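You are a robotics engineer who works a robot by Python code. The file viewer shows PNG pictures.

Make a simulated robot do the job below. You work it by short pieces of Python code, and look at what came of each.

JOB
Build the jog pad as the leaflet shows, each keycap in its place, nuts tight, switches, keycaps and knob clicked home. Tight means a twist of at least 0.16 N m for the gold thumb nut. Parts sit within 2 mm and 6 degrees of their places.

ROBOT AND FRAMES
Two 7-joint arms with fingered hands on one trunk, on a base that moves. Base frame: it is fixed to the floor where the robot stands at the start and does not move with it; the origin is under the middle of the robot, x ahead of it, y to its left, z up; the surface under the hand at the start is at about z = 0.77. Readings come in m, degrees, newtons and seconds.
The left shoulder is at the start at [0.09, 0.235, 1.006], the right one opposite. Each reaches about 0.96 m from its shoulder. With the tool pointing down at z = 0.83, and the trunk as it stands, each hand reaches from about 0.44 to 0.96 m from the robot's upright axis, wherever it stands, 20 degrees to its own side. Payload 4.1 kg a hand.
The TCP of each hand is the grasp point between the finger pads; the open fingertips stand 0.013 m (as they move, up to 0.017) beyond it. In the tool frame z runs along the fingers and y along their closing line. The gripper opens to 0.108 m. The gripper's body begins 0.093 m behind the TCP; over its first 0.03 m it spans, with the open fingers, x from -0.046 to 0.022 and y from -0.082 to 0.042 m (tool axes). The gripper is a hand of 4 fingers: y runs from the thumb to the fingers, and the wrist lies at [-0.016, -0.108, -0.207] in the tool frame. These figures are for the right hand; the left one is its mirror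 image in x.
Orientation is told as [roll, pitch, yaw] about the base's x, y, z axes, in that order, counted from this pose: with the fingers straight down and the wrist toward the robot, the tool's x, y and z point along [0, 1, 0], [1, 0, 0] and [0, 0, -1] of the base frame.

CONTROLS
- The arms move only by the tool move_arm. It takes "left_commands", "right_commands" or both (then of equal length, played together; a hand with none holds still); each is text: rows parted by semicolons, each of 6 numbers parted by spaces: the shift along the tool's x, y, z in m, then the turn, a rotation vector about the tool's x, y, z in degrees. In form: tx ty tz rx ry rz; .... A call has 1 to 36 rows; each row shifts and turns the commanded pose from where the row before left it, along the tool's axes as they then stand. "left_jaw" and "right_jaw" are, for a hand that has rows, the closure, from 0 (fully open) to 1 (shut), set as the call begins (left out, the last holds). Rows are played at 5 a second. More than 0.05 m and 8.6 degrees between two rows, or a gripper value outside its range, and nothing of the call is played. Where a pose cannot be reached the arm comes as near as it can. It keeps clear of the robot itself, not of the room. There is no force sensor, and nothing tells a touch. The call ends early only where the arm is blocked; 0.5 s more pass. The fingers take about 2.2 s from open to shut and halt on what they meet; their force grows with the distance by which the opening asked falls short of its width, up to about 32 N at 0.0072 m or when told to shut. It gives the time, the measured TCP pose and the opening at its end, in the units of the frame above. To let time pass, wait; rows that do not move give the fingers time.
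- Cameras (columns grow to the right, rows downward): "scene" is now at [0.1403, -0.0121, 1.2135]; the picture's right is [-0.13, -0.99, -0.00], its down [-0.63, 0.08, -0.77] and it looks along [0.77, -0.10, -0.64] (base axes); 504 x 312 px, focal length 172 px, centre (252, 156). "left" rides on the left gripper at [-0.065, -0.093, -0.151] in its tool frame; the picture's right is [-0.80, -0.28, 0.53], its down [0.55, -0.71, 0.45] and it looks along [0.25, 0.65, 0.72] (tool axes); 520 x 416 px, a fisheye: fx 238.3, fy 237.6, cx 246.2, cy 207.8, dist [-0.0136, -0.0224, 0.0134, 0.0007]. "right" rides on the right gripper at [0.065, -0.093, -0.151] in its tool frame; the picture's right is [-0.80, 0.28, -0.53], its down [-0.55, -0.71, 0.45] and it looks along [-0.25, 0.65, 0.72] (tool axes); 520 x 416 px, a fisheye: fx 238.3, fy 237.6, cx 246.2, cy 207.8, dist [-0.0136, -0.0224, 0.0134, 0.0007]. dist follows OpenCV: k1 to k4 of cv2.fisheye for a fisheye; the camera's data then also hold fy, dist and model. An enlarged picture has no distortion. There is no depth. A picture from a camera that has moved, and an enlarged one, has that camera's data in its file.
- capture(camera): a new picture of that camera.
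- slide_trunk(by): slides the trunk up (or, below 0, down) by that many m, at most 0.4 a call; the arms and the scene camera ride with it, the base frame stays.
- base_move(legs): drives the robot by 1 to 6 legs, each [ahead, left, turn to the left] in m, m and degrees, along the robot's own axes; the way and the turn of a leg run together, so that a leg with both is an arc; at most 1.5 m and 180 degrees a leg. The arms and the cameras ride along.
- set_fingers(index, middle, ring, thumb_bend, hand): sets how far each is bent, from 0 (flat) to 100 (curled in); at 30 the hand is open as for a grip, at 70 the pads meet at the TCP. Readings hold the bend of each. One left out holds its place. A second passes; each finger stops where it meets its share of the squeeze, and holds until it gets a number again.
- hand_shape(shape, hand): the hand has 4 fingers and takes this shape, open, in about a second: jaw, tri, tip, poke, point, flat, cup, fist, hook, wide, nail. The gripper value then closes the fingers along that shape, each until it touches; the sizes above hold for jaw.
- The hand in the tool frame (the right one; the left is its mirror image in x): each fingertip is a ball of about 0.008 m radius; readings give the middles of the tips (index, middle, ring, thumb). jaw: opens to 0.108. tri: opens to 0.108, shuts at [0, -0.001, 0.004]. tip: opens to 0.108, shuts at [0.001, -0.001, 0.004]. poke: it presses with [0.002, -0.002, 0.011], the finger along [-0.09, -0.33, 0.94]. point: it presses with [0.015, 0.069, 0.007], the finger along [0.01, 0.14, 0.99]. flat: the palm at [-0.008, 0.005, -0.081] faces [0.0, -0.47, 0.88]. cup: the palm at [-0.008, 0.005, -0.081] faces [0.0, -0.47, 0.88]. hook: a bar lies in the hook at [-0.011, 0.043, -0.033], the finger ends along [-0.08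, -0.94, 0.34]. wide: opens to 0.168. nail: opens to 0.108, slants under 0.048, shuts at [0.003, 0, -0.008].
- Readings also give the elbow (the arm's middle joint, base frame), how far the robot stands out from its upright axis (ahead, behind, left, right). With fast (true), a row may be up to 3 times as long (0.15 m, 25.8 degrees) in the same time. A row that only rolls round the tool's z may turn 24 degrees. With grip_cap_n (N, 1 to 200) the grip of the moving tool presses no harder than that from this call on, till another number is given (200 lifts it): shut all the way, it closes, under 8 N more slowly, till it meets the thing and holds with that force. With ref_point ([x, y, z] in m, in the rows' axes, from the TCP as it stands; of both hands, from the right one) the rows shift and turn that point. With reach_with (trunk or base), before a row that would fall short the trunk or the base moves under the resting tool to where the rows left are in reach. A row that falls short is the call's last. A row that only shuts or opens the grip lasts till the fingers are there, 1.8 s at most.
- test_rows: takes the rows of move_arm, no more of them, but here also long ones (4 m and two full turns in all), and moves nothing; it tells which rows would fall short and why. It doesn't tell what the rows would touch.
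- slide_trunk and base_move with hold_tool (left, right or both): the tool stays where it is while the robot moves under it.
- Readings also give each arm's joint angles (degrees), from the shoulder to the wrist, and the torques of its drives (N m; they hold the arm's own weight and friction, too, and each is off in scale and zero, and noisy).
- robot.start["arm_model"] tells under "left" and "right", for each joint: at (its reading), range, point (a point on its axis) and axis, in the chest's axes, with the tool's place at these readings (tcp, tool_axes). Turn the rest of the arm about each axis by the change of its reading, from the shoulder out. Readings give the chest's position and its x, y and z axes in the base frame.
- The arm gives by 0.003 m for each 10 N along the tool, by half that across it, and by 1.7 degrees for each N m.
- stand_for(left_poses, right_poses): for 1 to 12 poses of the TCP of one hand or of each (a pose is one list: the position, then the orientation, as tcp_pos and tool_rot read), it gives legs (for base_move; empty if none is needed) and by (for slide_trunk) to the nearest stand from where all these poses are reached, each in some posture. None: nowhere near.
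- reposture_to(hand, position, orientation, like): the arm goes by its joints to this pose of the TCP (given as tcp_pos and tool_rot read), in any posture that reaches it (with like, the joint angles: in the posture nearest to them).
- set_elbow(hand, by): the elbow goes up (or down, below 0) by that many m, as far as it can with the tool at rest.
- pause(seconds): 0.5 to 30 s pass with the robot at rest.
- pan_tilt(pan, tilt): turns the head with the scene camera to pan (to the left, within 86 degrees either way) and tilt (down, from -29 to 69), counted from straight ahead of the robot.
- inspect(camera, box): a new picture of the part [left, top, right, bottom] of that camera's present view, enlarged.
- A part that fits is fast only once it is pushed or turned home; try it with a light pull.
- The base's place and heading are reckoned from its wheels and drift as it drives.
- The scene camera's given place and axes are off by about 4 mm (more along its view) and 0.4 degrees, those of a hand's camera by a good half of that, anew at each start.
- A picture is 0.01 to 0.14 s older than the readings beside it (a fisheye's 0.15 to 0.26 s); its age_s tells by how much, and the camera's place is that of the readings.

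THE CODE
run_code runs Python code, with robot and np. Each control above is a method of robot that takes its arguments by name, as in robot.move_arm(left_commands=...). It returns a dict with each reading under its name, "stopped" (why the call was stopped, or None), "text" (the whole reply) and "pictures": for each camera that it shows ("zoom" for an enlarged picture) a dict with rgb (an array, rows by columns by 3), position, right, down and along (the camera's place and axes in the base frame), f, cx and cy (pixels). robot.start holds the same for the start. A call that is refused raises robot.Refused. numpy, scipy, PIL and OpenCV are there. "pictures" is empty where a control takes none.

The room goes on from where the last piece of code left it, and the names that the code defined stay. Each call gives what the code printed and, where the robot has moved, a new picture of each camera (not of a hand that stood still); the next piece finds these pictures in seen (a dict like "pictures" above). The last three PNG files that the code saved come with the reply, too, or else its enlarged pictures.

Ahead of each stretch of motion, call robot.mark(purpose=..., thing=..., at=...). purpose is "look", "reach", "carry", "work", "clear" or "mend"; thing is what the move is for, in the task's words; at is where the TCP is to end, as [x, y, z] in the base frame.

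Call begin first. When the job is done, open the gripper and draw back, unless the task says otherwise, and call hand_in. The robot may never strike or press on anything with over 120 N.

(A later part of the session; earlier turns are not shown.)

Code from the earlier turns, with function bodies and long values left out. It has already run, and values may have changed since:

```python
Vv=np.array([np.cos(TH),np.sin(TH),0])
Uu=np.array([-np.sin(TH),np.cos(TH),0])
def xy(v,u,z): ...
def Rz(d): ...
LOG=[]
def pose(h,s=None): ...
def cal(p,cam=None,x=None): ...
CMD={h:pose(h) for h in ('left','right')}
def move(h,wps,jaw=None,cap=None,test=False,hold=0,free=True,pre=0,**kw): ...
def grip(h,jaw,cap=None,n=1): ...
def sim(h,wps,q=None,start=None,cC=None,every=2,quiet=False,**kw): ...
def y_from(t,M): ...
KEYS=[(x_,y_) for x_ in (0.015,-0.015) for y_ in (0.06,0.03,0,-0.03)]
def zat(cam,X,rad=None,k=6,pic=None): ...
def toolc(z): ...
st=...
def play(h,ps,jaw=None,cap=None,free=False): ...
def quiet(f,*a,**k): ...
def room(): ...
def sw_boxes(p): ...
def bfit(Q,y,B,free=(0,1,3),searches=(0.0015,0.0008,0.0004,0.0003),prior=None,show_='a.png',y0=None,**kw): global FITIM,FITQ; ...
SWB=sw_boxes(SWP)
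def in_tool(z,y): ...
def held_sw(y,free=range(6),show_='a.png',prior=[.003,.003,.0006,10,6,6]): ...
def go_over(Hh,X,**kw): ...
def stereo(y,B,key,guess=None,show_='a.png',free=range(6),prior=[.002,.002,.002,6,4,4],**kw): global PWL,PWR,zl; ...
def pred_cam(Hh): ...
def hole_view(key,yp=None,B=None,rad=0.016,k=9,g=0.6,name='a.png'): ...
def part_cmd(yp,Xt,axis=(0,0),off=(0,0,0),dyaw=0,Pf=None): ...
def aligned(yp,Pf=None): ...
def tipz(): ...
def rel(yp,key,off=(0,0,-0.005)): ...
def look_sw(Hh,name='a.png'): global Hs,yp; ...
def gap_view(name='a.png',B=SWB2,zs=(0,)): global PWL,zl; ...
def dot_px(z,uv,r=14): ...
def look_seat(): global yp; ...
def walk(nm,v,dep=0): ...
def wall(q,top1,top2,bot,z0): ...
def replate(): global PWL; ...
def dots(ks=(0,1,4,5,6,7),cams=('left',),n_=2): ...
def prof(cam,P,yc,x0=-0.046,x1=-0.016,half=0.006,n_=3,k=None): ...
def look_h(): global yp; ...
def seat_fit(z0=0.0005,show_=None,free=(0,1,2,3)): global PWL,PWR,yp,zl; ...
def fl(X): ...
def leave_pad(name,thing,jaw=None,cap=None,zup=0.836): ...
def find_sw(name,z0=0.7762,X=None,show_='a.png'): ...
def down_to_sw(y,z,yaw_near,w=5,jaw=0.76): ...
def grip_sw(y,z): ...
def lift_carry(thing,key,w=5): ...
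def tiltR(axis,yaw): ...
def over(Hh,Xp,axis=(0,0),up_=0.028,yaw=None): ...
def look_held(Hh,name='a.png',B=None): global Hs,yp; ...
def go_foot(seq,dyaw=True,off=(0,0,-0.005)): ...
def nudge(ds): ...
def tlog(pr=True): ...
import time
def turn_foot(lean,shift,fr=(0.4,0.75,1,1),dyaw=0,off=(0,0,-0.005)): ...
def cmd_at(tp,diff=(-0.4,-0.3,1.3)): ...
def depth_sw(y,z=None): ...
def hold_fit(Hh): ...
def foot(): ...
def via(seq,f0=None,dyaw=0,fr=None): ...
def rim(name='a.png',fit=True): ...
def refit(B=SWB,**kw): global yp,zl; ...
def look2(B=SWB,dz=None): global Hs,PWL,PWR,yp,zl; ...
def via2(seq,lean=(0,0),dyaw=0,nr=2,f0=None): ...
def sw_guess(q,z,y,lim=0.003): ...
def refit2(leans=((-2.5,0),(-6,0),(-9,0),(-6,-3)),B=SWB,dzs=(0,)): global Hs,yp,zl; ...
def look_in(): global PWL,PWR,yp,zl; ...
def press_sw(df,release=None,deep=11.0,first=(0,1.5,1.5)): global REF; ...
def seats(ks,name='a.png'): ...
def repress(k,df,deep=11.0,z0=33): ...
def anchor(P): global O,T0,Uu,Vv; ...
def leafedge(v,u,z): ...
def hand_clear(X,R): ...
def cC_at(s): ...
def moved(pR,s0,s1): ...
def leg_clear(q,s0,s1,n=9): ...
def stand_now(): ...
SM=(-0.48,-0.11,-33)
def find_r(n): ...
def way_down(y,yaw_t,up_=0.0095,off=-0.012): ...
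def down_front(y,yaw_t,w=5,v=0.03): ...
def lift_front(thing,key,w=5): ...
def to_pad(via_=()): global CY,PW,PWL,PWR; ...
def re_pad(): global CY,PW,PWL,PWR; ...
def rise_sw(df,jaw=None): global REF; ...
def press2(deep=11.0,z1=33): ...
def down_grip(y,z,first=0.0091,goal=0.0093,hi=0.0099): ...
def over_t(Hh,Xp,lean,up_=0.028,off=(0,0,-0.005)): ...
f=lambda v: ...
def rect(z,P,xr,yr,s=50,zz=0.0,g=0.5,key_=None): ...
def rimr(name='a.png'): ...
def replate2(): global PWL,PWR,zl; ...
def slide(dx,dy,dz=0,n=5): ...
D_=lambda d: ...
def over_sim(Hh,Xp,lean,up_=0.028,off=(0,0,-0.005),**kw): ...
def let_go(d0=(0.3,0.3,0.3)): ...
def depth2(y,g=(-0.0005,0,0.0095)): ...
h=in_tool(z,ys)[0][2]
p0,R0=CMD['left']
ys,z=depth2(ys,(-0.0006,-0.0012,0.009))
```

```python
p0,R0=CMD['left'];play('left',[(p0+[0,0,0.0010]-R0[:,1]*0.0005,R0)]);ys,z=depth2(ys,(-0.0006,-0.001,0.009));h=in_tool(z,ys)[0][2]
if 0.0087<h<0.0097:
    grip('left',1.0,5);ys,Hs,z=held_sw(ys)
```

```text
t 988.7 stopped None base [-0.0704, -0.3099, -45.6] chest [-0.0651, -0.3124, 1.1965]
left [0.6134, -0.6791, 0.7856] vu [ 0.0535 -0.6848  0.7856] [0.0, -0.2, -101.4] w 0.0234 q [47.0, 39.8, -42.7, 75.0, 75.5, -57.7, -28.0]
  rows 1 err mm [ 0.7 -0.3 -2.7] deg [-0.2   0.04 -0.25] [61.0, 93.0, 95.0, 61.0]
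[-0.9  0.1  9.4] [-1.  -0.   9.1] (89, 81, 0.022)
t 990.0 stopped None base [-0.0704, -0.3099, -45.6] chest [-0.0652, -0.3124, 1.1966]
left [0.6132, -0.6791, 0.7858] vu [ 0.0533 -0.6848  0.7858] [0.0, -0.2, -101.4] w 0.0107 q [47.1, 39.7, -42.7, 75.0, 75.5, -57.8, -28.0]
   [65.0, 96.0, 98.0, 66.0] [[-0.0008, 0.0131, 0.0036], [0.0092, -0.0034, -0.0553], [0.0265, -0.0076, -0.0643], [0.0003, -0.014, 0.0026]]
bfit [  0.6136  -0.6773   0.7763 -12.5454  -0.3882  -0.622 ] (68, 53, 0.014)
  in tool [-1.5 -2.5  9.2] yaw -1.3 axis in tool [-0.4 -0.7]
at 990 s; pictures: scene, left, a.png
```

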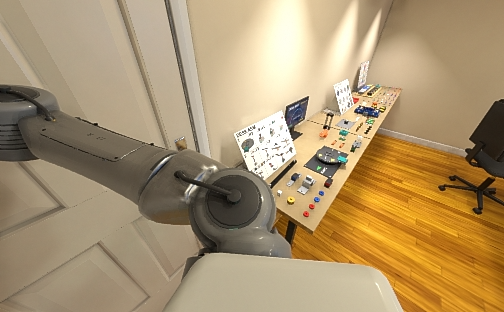

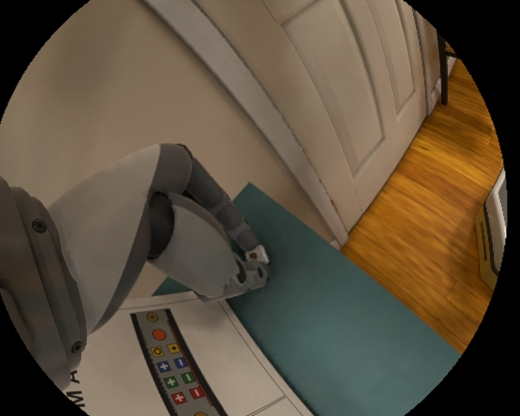

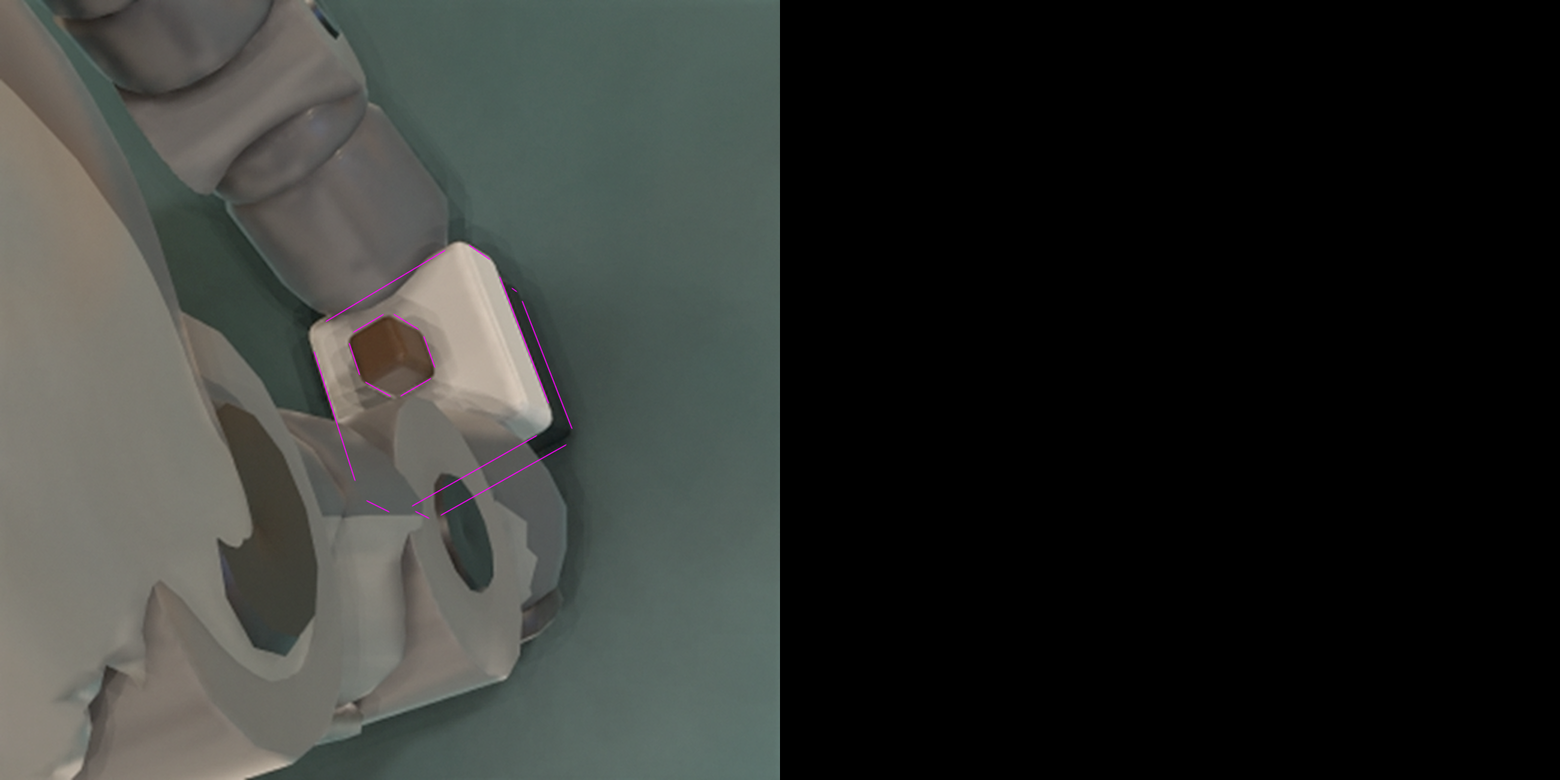

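```python
key=KEYS[4]
lift_front('switch',key); ys,Hs,z=held_sw(pred_cam(Hs),prior=[.003,.003,.001,10,6,6])
```

```text
rows 11 worst (0.04, 'leaf', 2, 0) end [  9  79 -22 129  74 -50  -1] 
t 992.7 stopped None base [-0.0704, -0.3099, -45.6] chest [-0.0657, -0.3101, 1.1967]
left [0.5369, -0.4136, 0.8713] vu [ 0.008  -0.4123  0.8713] [0.0, -0.1, -91.4] w 0.0089 q [8.8, 77.6, -22.2, 128.0, 73.4, -49.7, -2.4]
  rows 11 err mm [ 0.9 -1.1 -3.7] deg [-0.1  0.   0.2] [65.0, 100.0, 100.0, 66.0]
(0.108, 'leaf')
bfit [ 0.536  -0.4016  0.8611  4.1577 -7.818   3.6155] (29, 22, 0.069)
  in tool [ -0.9 -12.7  11.8] yaw 5.6 axis in tool [-7.4  4.4]
at 993 s; pictures: scene, left, a.png
```

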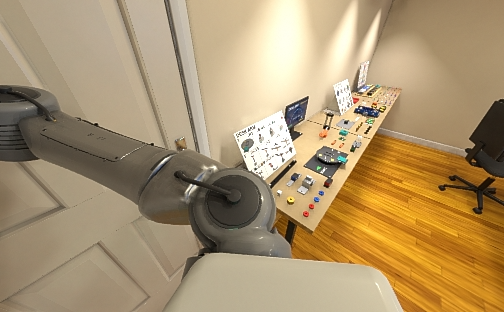

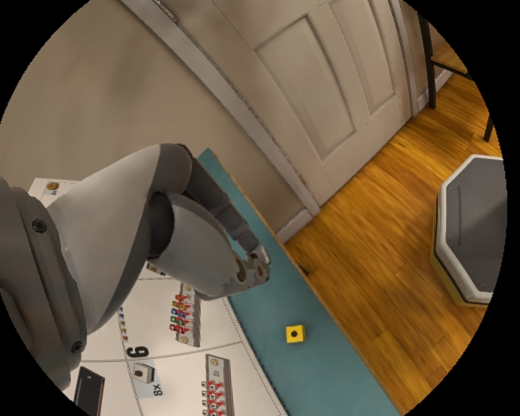

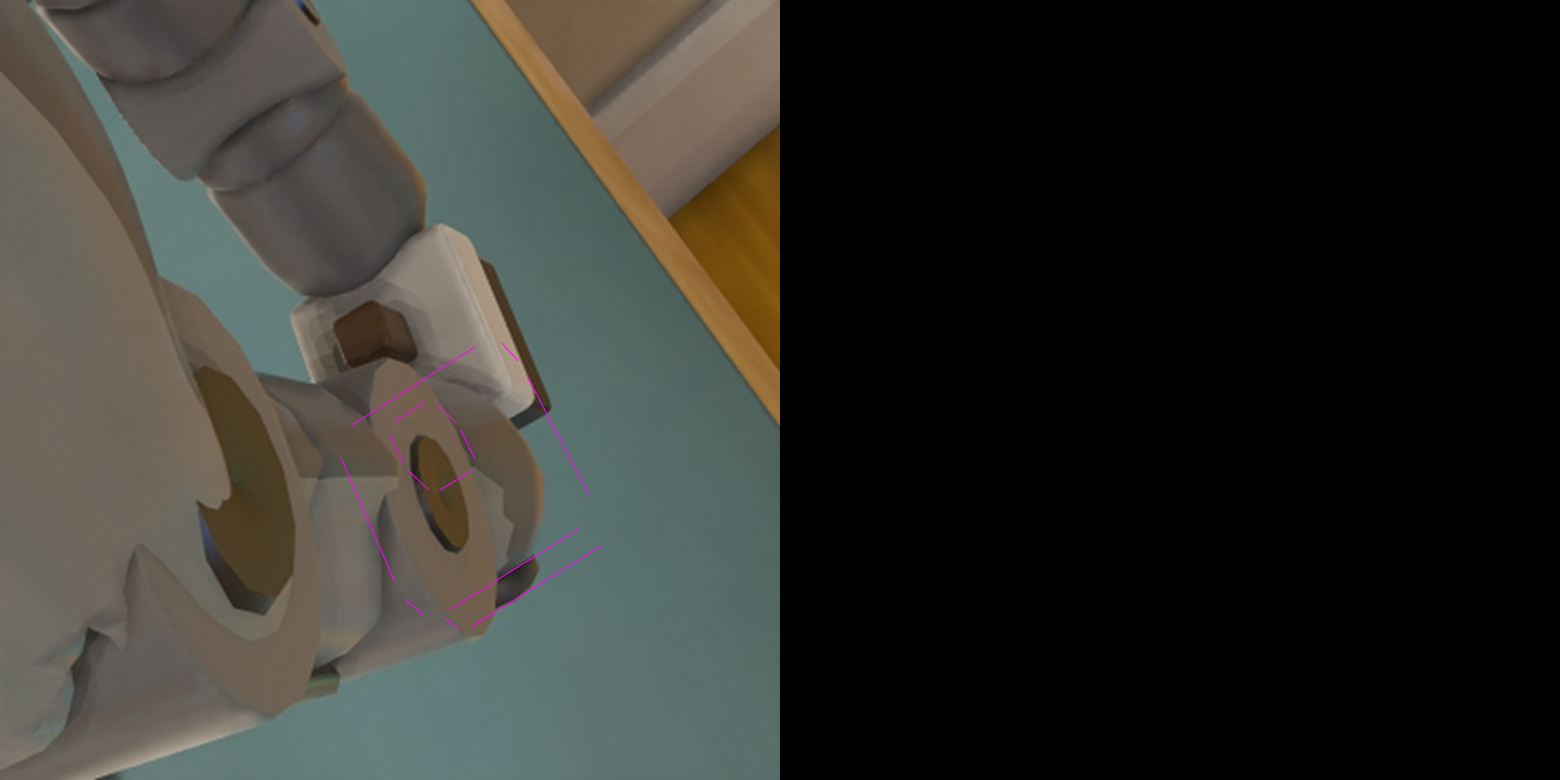

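```python
def held2(g=(-0.001,-0.0015,0.010),yaw=0,show_='a.png',pz=0.002):
    p,R=pose('left');z=zat('left',p+R@np.array([0,0,0.006]),0.03);pt,Rt_=toolc(z);best=None
    for dz in (0,-0.001,0.001):
      for dy in (0,-0.001,0.001):
        y=y_from(pt+Rt_@(np.array(g)+[0,dy,dz]),Rt_@np.diag([1,-1,-1.])@Rz(yaw))
        y=quiet(bfit,[cal(z)],y,SWB,free=range(6),prior=[.003,.003,pz,10,6,6],searches=(0.001,0.0006,0.0004,0.0003),show_=None)[0]
        if best is None or FITQ[1]>best[0]: best=(FITQ[1],y)
    y=bfit([cal(z)],best[1],SWB,free=range(6),prior=[.003,.003,pz,10,6,6],searches=(0.0004,0.0003),show_=show_);P_,M,a=in_tool(z,y)
    print('  in tool',np.round(P_*1000,1),'yaw %.1f'%a,'axis in tool',np.round(np.degrees(M[:2,2]),1));return y,(P_,M),z
ys,Hs,z=held2();print(st['left_fingertips'],st['left_width'],st['clock'])
```

```text
bfit [ 0.5356 -0.4129  0.8622 -2.9462 -0.7302 -6.6332] (57, 51, 0.022)
  in tool [-1.1 -1.4 10.8] yaw -1.5 axis in tool [-0.6 -6.6]
[[-0.0013, 0.0119, 0.0054], [0.0094, -0.0028, -0.0605], [0.0277, -0.0064, -0.0693], [0.0003, -0.014, 0.0026]] 0.0089 992.7
at 993 s; pictures: a.png
```

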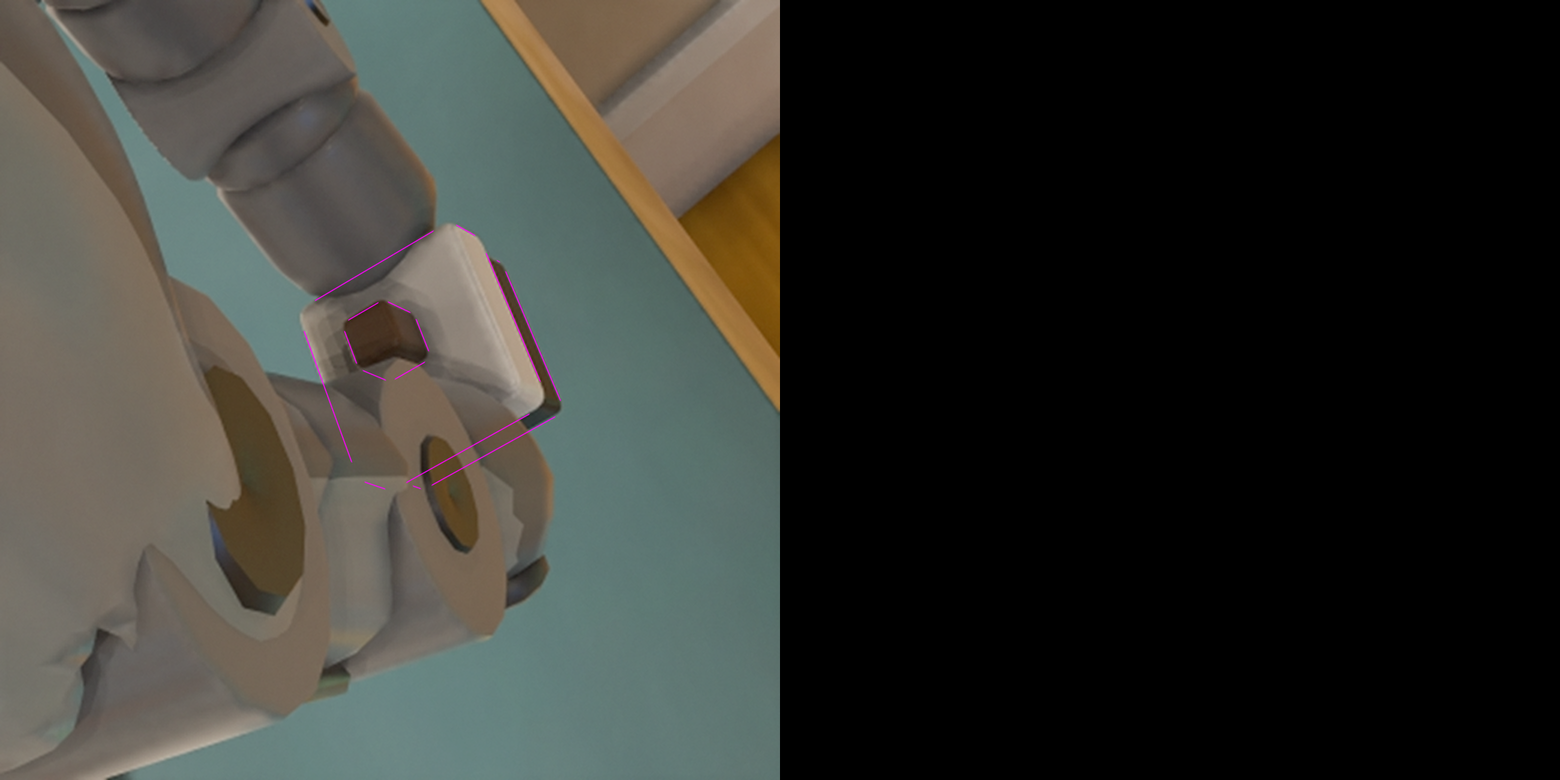

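```python
p,R=CMD['left'];X=xy(0.047,-0.455,0.7762)-R@Hs[0]+[0,0,0.0028]
robot.mark(purpose='mend',thing='switch',at=fl(X))
wp=[(X+[0,0,0.04]+Uu*0.012-Vv*0.004,R),(X+[0,0,0.008],R),(X,R)];sim('left',wp,v=0.025,w=5,blend=0.015,quiet=True)
move('left',wp,v=0.025,w=5,blend=0.015,free=False,hold=1);print(room());ys,Hs,z=held2(Hs[0])
```

```text
rows 7 worst (0.037, 'leaf', 2, 6) end [ 17  65 -31 112  70 -50 -11] 
t 994.4 stopped None base [-0.0704, -0.3099, -45.6] chest [-0.0655, -0.3104, 1.1968]
left [0.5833, -0.4547, 0.7878] vu [ 0.0493 -0.4585  0.7878] [-0.1, -0.1, -91.5] w 0.0089 q [16.6, 65.3, -31.3, 111.3, 70.5, -49.5, -12.0]
  rows 8 err mm [ 1.7 -1.7 -2. ] deg [-0.1  0.1  0.1] [65.0, 100.0, 100.0, 66.0]
(0.032, 'leaf')
bfit [ 0.5819 -0.4528  0.7778 -2.8511 -0.7511 -6.5014] (48, 44, 0.015)
  in tool [-1.2 -1.7 10.6] yaw -1.3 axis in tool [-0.6 -6.4]
at 994 s; pictures: scene, left, a.png
```

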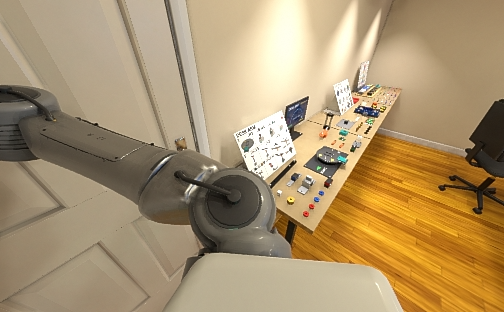

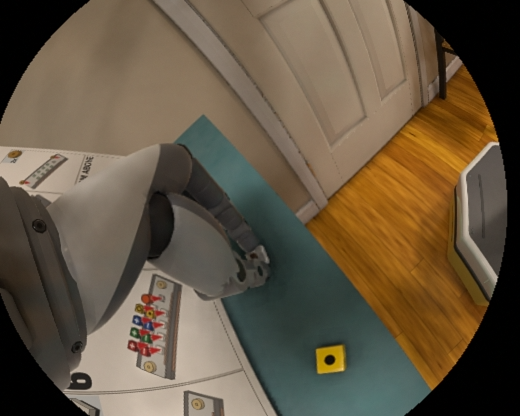

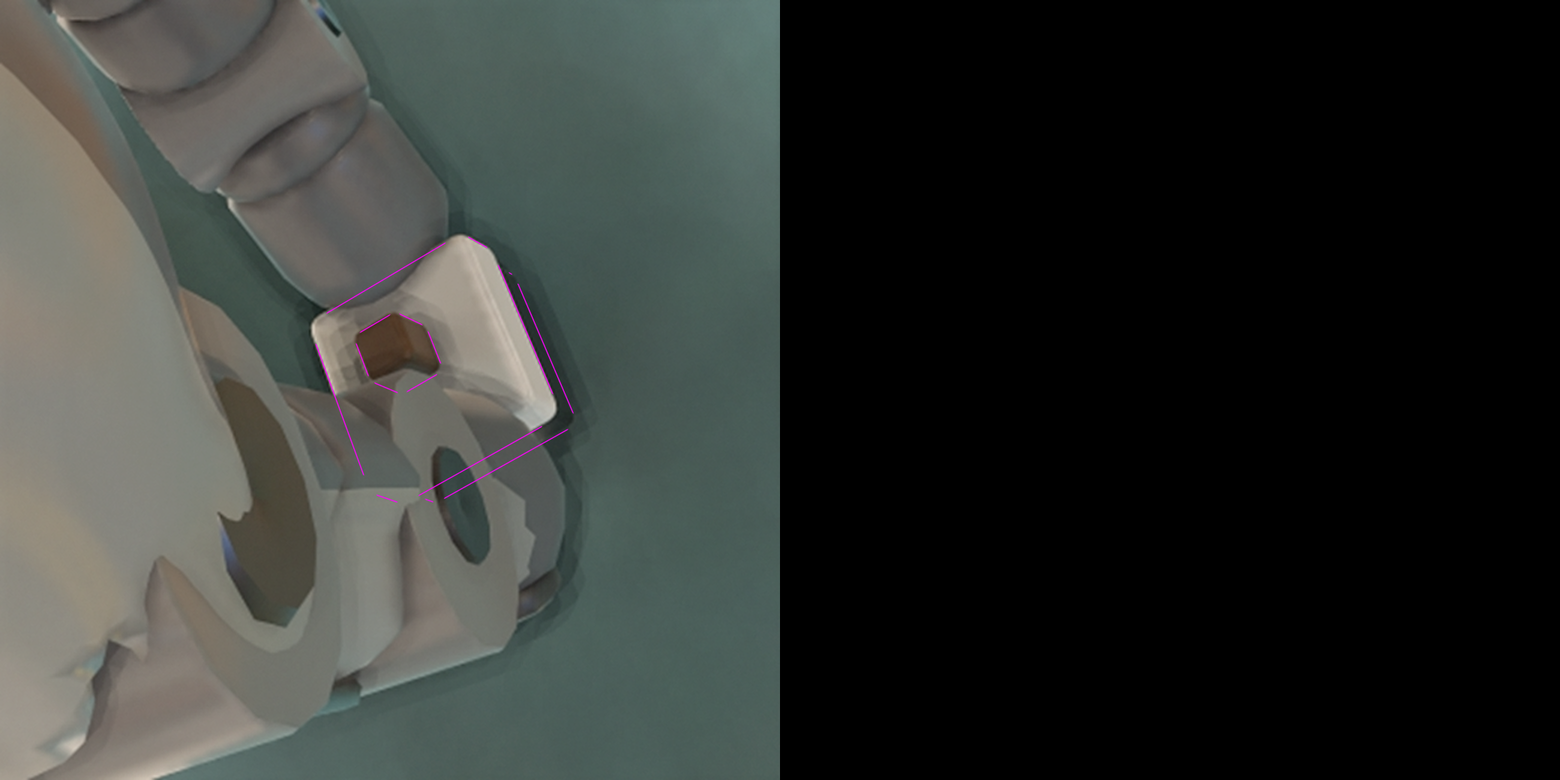

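```python
p0,R0=CMD['left'];play('left',[(p0+[0,0,-0.0008],R0),(p0+[0,0,-0.0016],R0),(p0+[0,0,-0.0022],R0),(p0+[0,0,-0.0022],R0)],jaw=0.79,cap=5);ys,z=depth2(np.r_[ys[:4],0,0],(-0.001,-0.0015,0.0095))
```

```text
t 996.5 stopped None base [-0.0704, -0.3099, -45.6] chest [-0.0655, -0.3103, 1.1967]
left [0.5835, -0.454, 0.7847] vu [ 0.0496 -0.4578  0.7847] [-0.1, -0.1, -91.4] w 0.0211 q [16.4, 65.2, -31.4, 111.3, 70.4, -49.3, -12.0]
  rows 4 err mm [ 1.9 -1.  -2.9] deg [-0.1  0.1  0.2] [60.0, 93.0, 95.0, 62.0]
[-0.7 -1.1  9.6] [-1.4 -2.   8. ] (78, 70, 0.019)
at 997 s; pictures: scene, left, a.png
```

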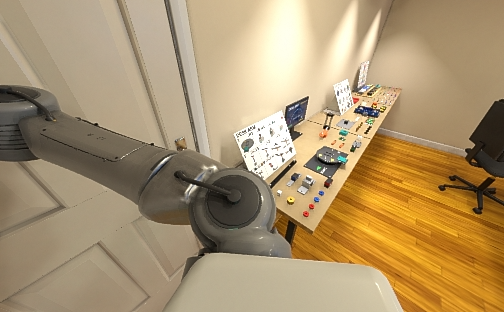

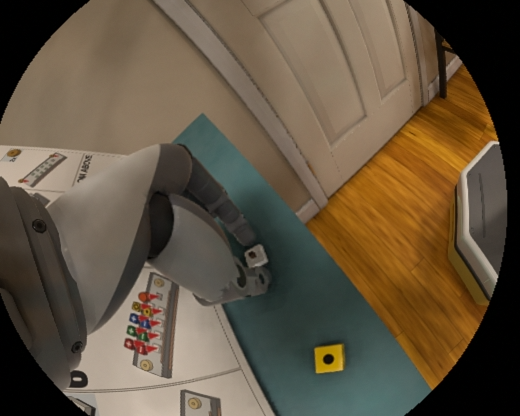

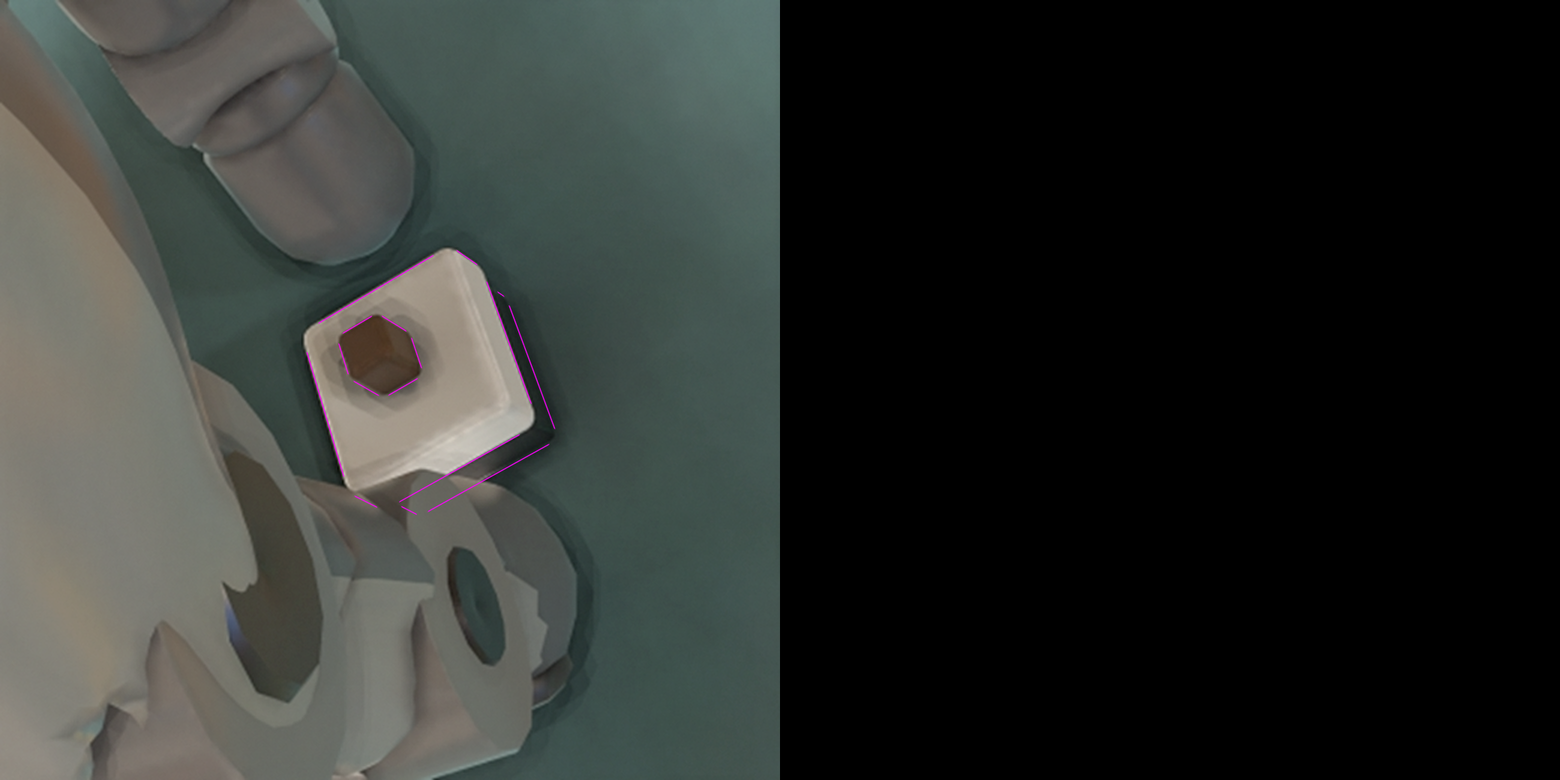

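```python
p0,R0=CMD['left'];play('left',[(p0+[0,0,-0.0006],R0)]);ys,z=depth2(ys,(-0.001,-0.001,0.009));h=in_tool(z,ys)[0][2]
if 0.0083<h<0.0093:
    grip('left',1.0,5);ys,Hs,z=held2((-0.001,-0.001,0.009))
```

```text
t 997.0 stopped None base [-0.0704, -0.3099, -45.6] chest [-0.0655, -0.3103, 1.1967]
left [0.5832, -0.4541, 0.7844] vu [ 0.0493 -0.4578  0.7844] [-0.1, -0.1, -91.4] w 0.0211 q [16.4, 65.2, -31.4, 111.3, 70.3, -49.3, -12.0]
  rows 1 err mm [ 1.6 -1.1 -2.6] deg [-0.1  0.1  0.2] [60.0, 93.0, 95.0, 62.0]
[-0.6 -1.2  9.4] [-1.2 -2.2  7.7] (77, 66, 0.021)
at 997 s; pictures: scene, a.png
```

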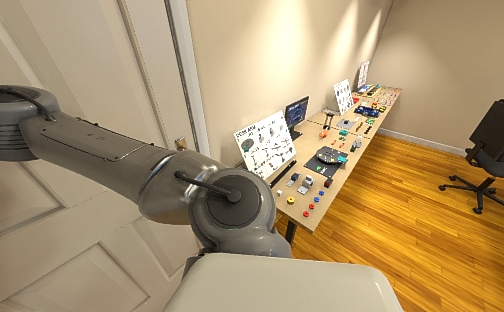

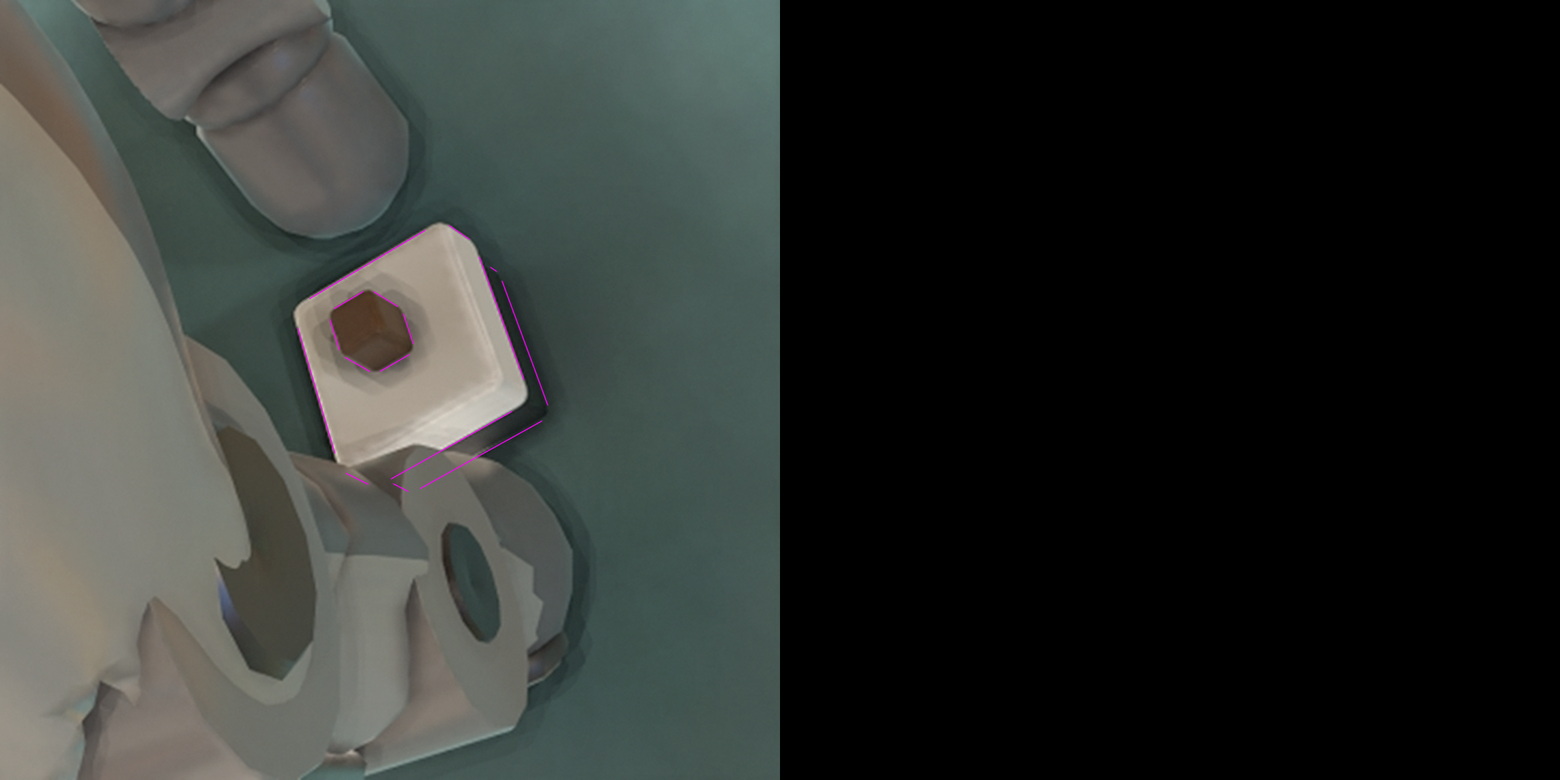

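```python
p0,R0=CMD['left'];play('left',[(p0+[0,0,-0.00055],R0)]);ys,z=depth2(ys,(-0.001,-0.001,0.009));h=in_tool(z,ys)[0][2]
if 0.0083<h<0.0093:
    grip('left',1.0,5);ys,Hs,z=held2((-0.001,-0.001,0.009))
```

```text
t 997.3 stopped None base [-0.0704, -0.3099, -45.6] chest [-0.0655, -0.3103, 1.1967]
left [0.5808, -0.4551, 0.785] vu [ 0.0468 -0.4586  0.785 ] [-0.1, -0.1, -91.4] w 0.0211 q [16.4, 65.1, -31.4, 111.3, 70.3, -49.3, -12.0]
  rows 1 err mm [-0.8 -2.1 -1.5] deg [-0.1  0.1  0.2] [60.0, 93.0, 95.0, 62.0]
[-0.6 -1.5  9. ] [-1.1 -2.3  7.5] (79, 70, 0.022)
t 998.6 stopped None base [-0.0704, -0.3099, -45.6] chest [-0.0656, -0.3103, 1.1967]
left [0.5807, -0.4552, 0.7846] vu [ 0.0467 -0.4586  0.7846] [-0.1, -0.1, -91.4] w 0.0097 q [16.4, 65.1, -31.5, 111.2, 70.2, -49.3, -12.0]
   [65.0, 97.0, 99.0, 66.0] [[-0.001, 0.0132, 0.0052], [0.0086, -0.0041, -0.0563], [0.0275, -0.0076, -0.065], [-0.0006, -0.0143, 0.0027]]
bfit [ 0.5813 -0.453   0.7761 -3.5575 -0.3207 -1.2378] (66, 57, 0.022)
  in tool [-0.5 -1.   8.9] yaw -2.0 axis in tool [-0.3 -1.1]
at 999 s; pictures: scene, left, a.png
```

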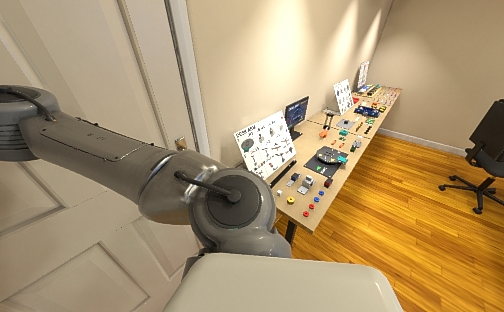

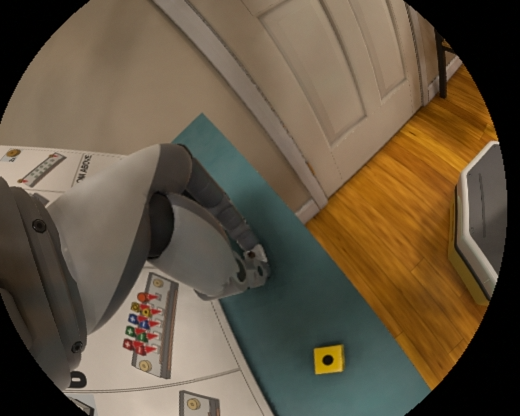

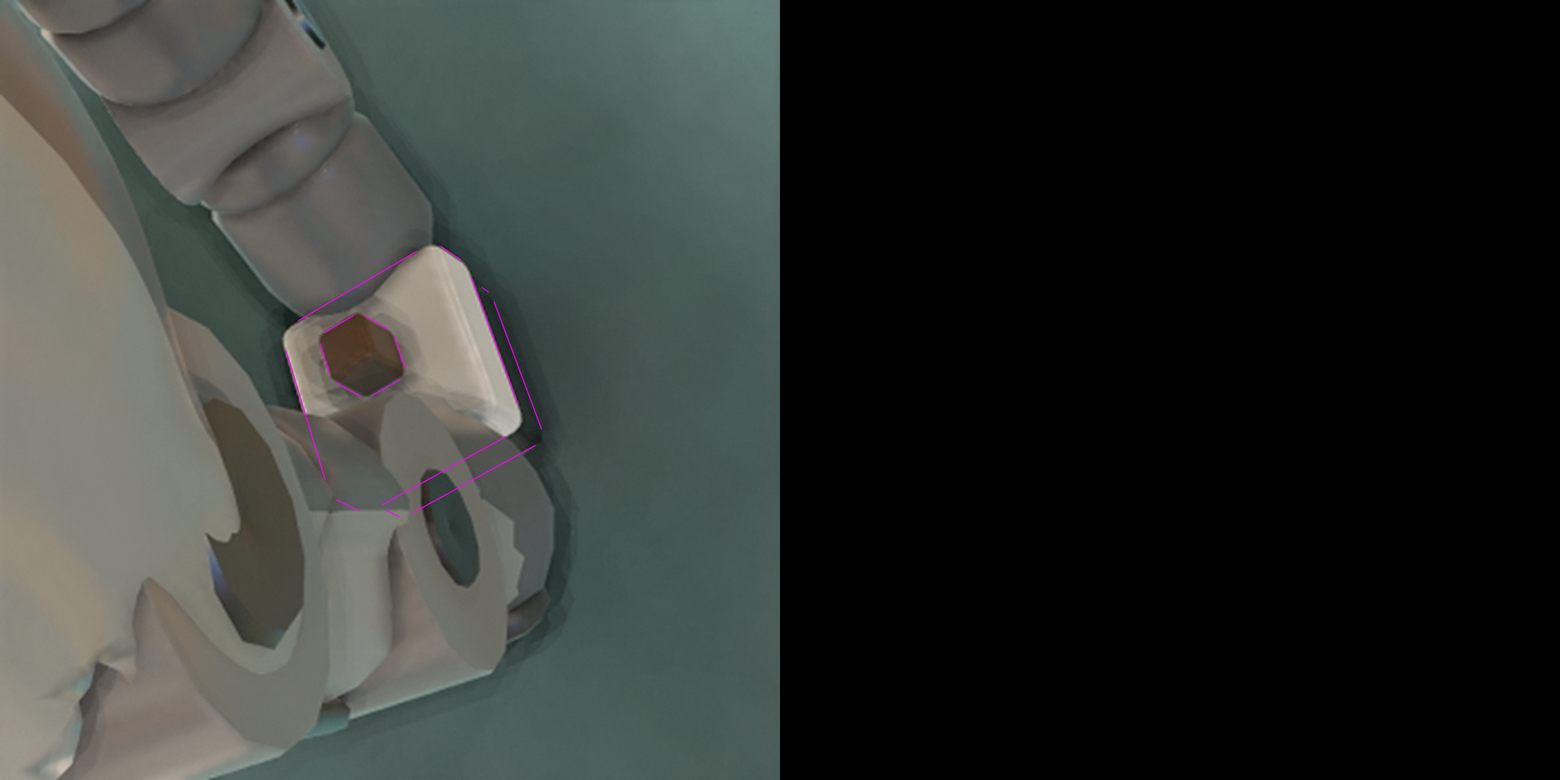

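```python
lift_front('switch',key); ys,Hs,z=held2(Hs[0],-2)
```

```text
rows 6 worst (0.042, 'leaf', 2, 0) end [  9  78 -22 129  73 -50  -1] 
t 1000.2 stopped None base [-0.0704, -0.3099, -45.6] chest [-0.0658, -0.31, 1.1967]
left [0.5353, -0.4132, 0.8746] vu [ 0.0064 -0.4117  0.8746] [0.0, -0.1, -91.4] w 0.0097 q [8.8, 78.0, -22.3, 128.2, 73.4, -49.5, -2.1]
  rows 6 err mm [-0.7 -0.7 -0.4] deg [-0.1  0.   0.2] [65.0, 99.0, 100.0, 66.0]
(0.109, 'leaf')
bfit [ 0.5351 -0.4117  0.865  -2.8359 -0.6416  0.0663] (66, 58, 0.036)
  in tool [-0.5 -1.1  8.9] yaw -1.5 axis in tool [-0.6  0.2]
at 1000 s; pictures: scene, left, a.png
```

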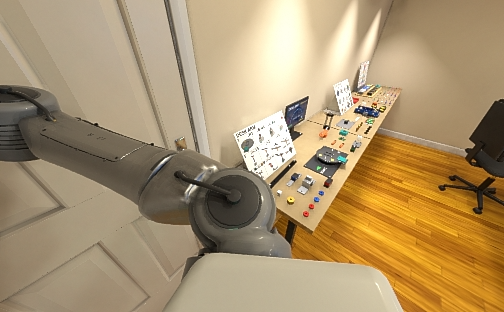

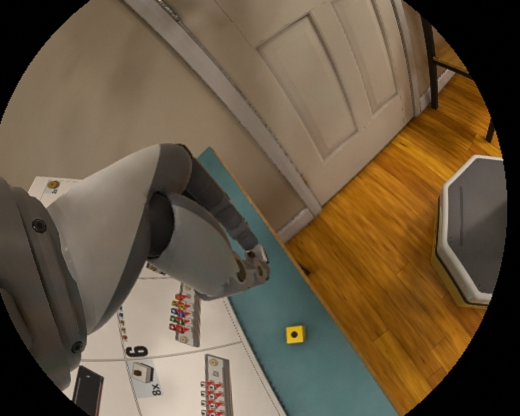

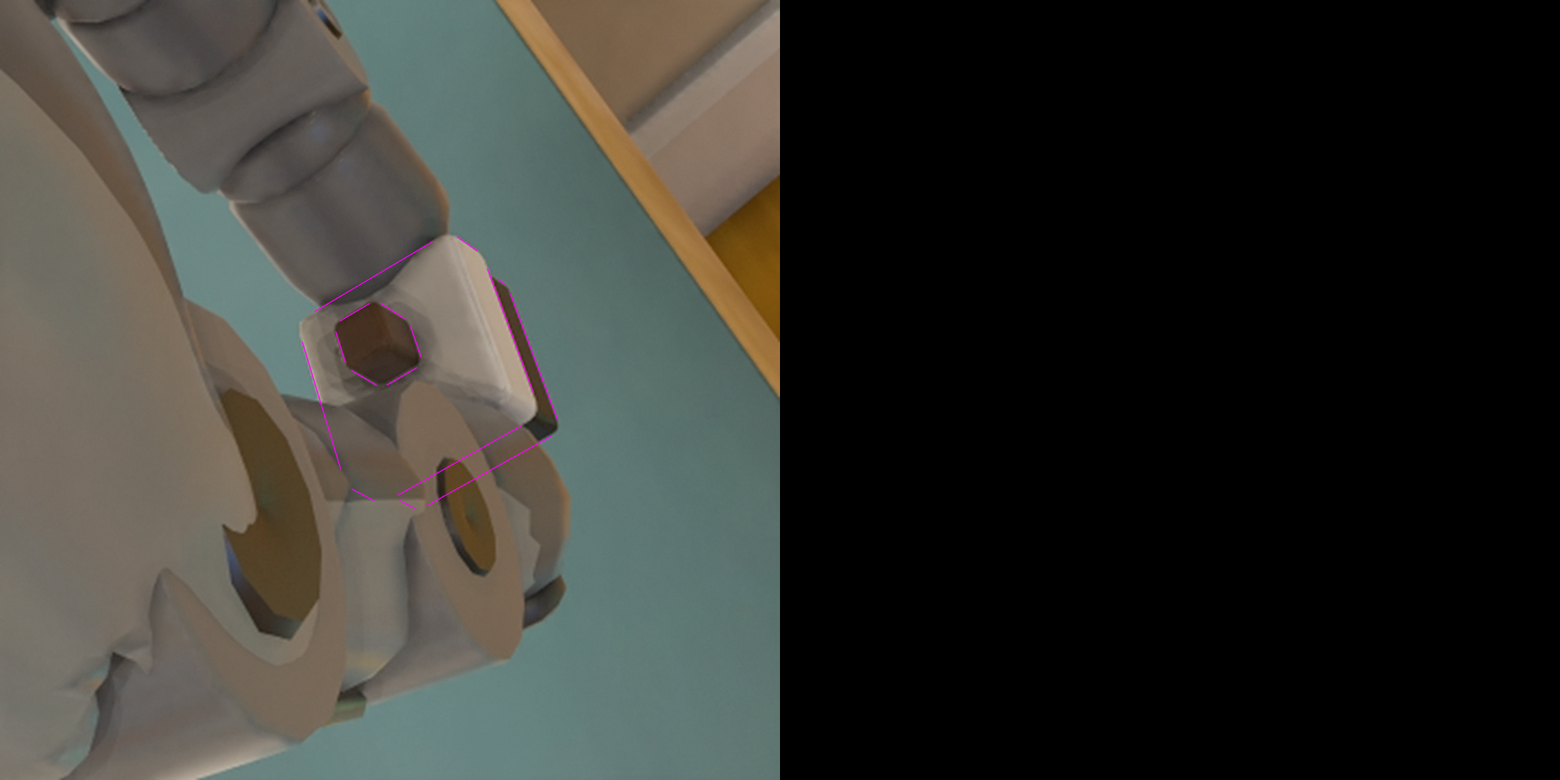

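```python
to_pad([SM]); re_pad(); ys,Hs,z=held2(Hs[0],-1.5)
Hq=(Hs[0],Hs[1]@Rz(-0.5))
o=over_sim(Hq,[key[0]+.0012,key[1]+.002,0.004],(-1.2,1.5),quiet=True)
over_t(Hq,[key[0]+.0012,key[1]+.002,0.004],(-1.2,1.5)); REF=[LOG[-1]]; time.sleep(0.3); look2();rimr('b.png')
```

```text
base clearance {'left': (0.03, 'leaf', 1, 0.9), 'right': (0.071, 'right', 0, 0.0)}
t 1003.5 stopped None base [0.2735, -0.236, -46.0] chest [0.2768, -0.2398, 1.1965]
left [0.8785, -0.3496, 0.8737] vu [ 0.3546 -0.3879  0.8737] [-0.1, 0.0, -92.2] w 0.0097 q [9.0, 78.0, -22.4, 128.3, 73.6, -49.8, -2.0]
efit [ 0.95   -0.5598  0.7886  9.456   0.      0.    ] n 299 inl 288 med 0.084
anchor [ 0.4802 -0.0064  0.    ] 6.91
efit [ 0.95   -0.5598  0.7886  9.4374  0.      0.    ] n 299 inl 294 med 0.071
moved [ 0.2  0.   0.  -0. ]
anchor [ 0.4806 -0.0062  0.    ] 6.89
bfit [ 0.878  -0.3461  0.8658 -3.4958 -0.6556  1.3848] (64, 56, 0.026)
  in tool [-0.4 -1.4  8.7] yaw -1.4 axis in tool [-0.8  1.1]
rows 7 worst (0.037, 'leaf', 0, 3) end [ 27  52 -36 107  49 -57  13] 
rows 7 worst (0.037, 'leaf', 0, 3) end [ 27  52 -36 107  49 -57  13] 
t 1005.6 stopped None base [0.2734, -0.2359, -45.9] chest [0.2774, -0.2406, 1.1977]
left [0.9274, -0.5014, 0.8043] vu [ 0.3842 -0.5452  0.8043] [1.3, -1.4, -78.6] w 0.0097 q [26.7, 52.3, -36.2, 107.2, 48.5, -56.6, 12.7]
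  rows 8 err mm [ 0.8  0.6 -1.4] deg [ 0.17 -0.12  0.03] [65.0, 99.0, 100.0, 66.0]
(0.049, 'leaf') yaw in tool -1.9
  foot [2.22 2.32 4.34] yaw 0.5 axis [-2.5 -0.1] | mono [2.16 2.4  4.48] (54, 39, 0.034) right dx,dy [-0.17 -0.21] dz -0.34 in tool [-0.3 -1.5  8.6] 2] n 74 inl 74 med 0.019
  F [0. 0. 0.] tips [[-13.3, 47.6, 13.1], [-13.9, 75.2, 14.9]]
  tool in plate [-12.87  60.98  17.99] cmd [-13.72  60.9   17.69] diff [0.86 0.08 0.31] PWL [-0.53  0.2   0.16] [ 9.34 -0.07  0.02]
at 1006 s; pictures: scene, right, left, a.png, b.png
```

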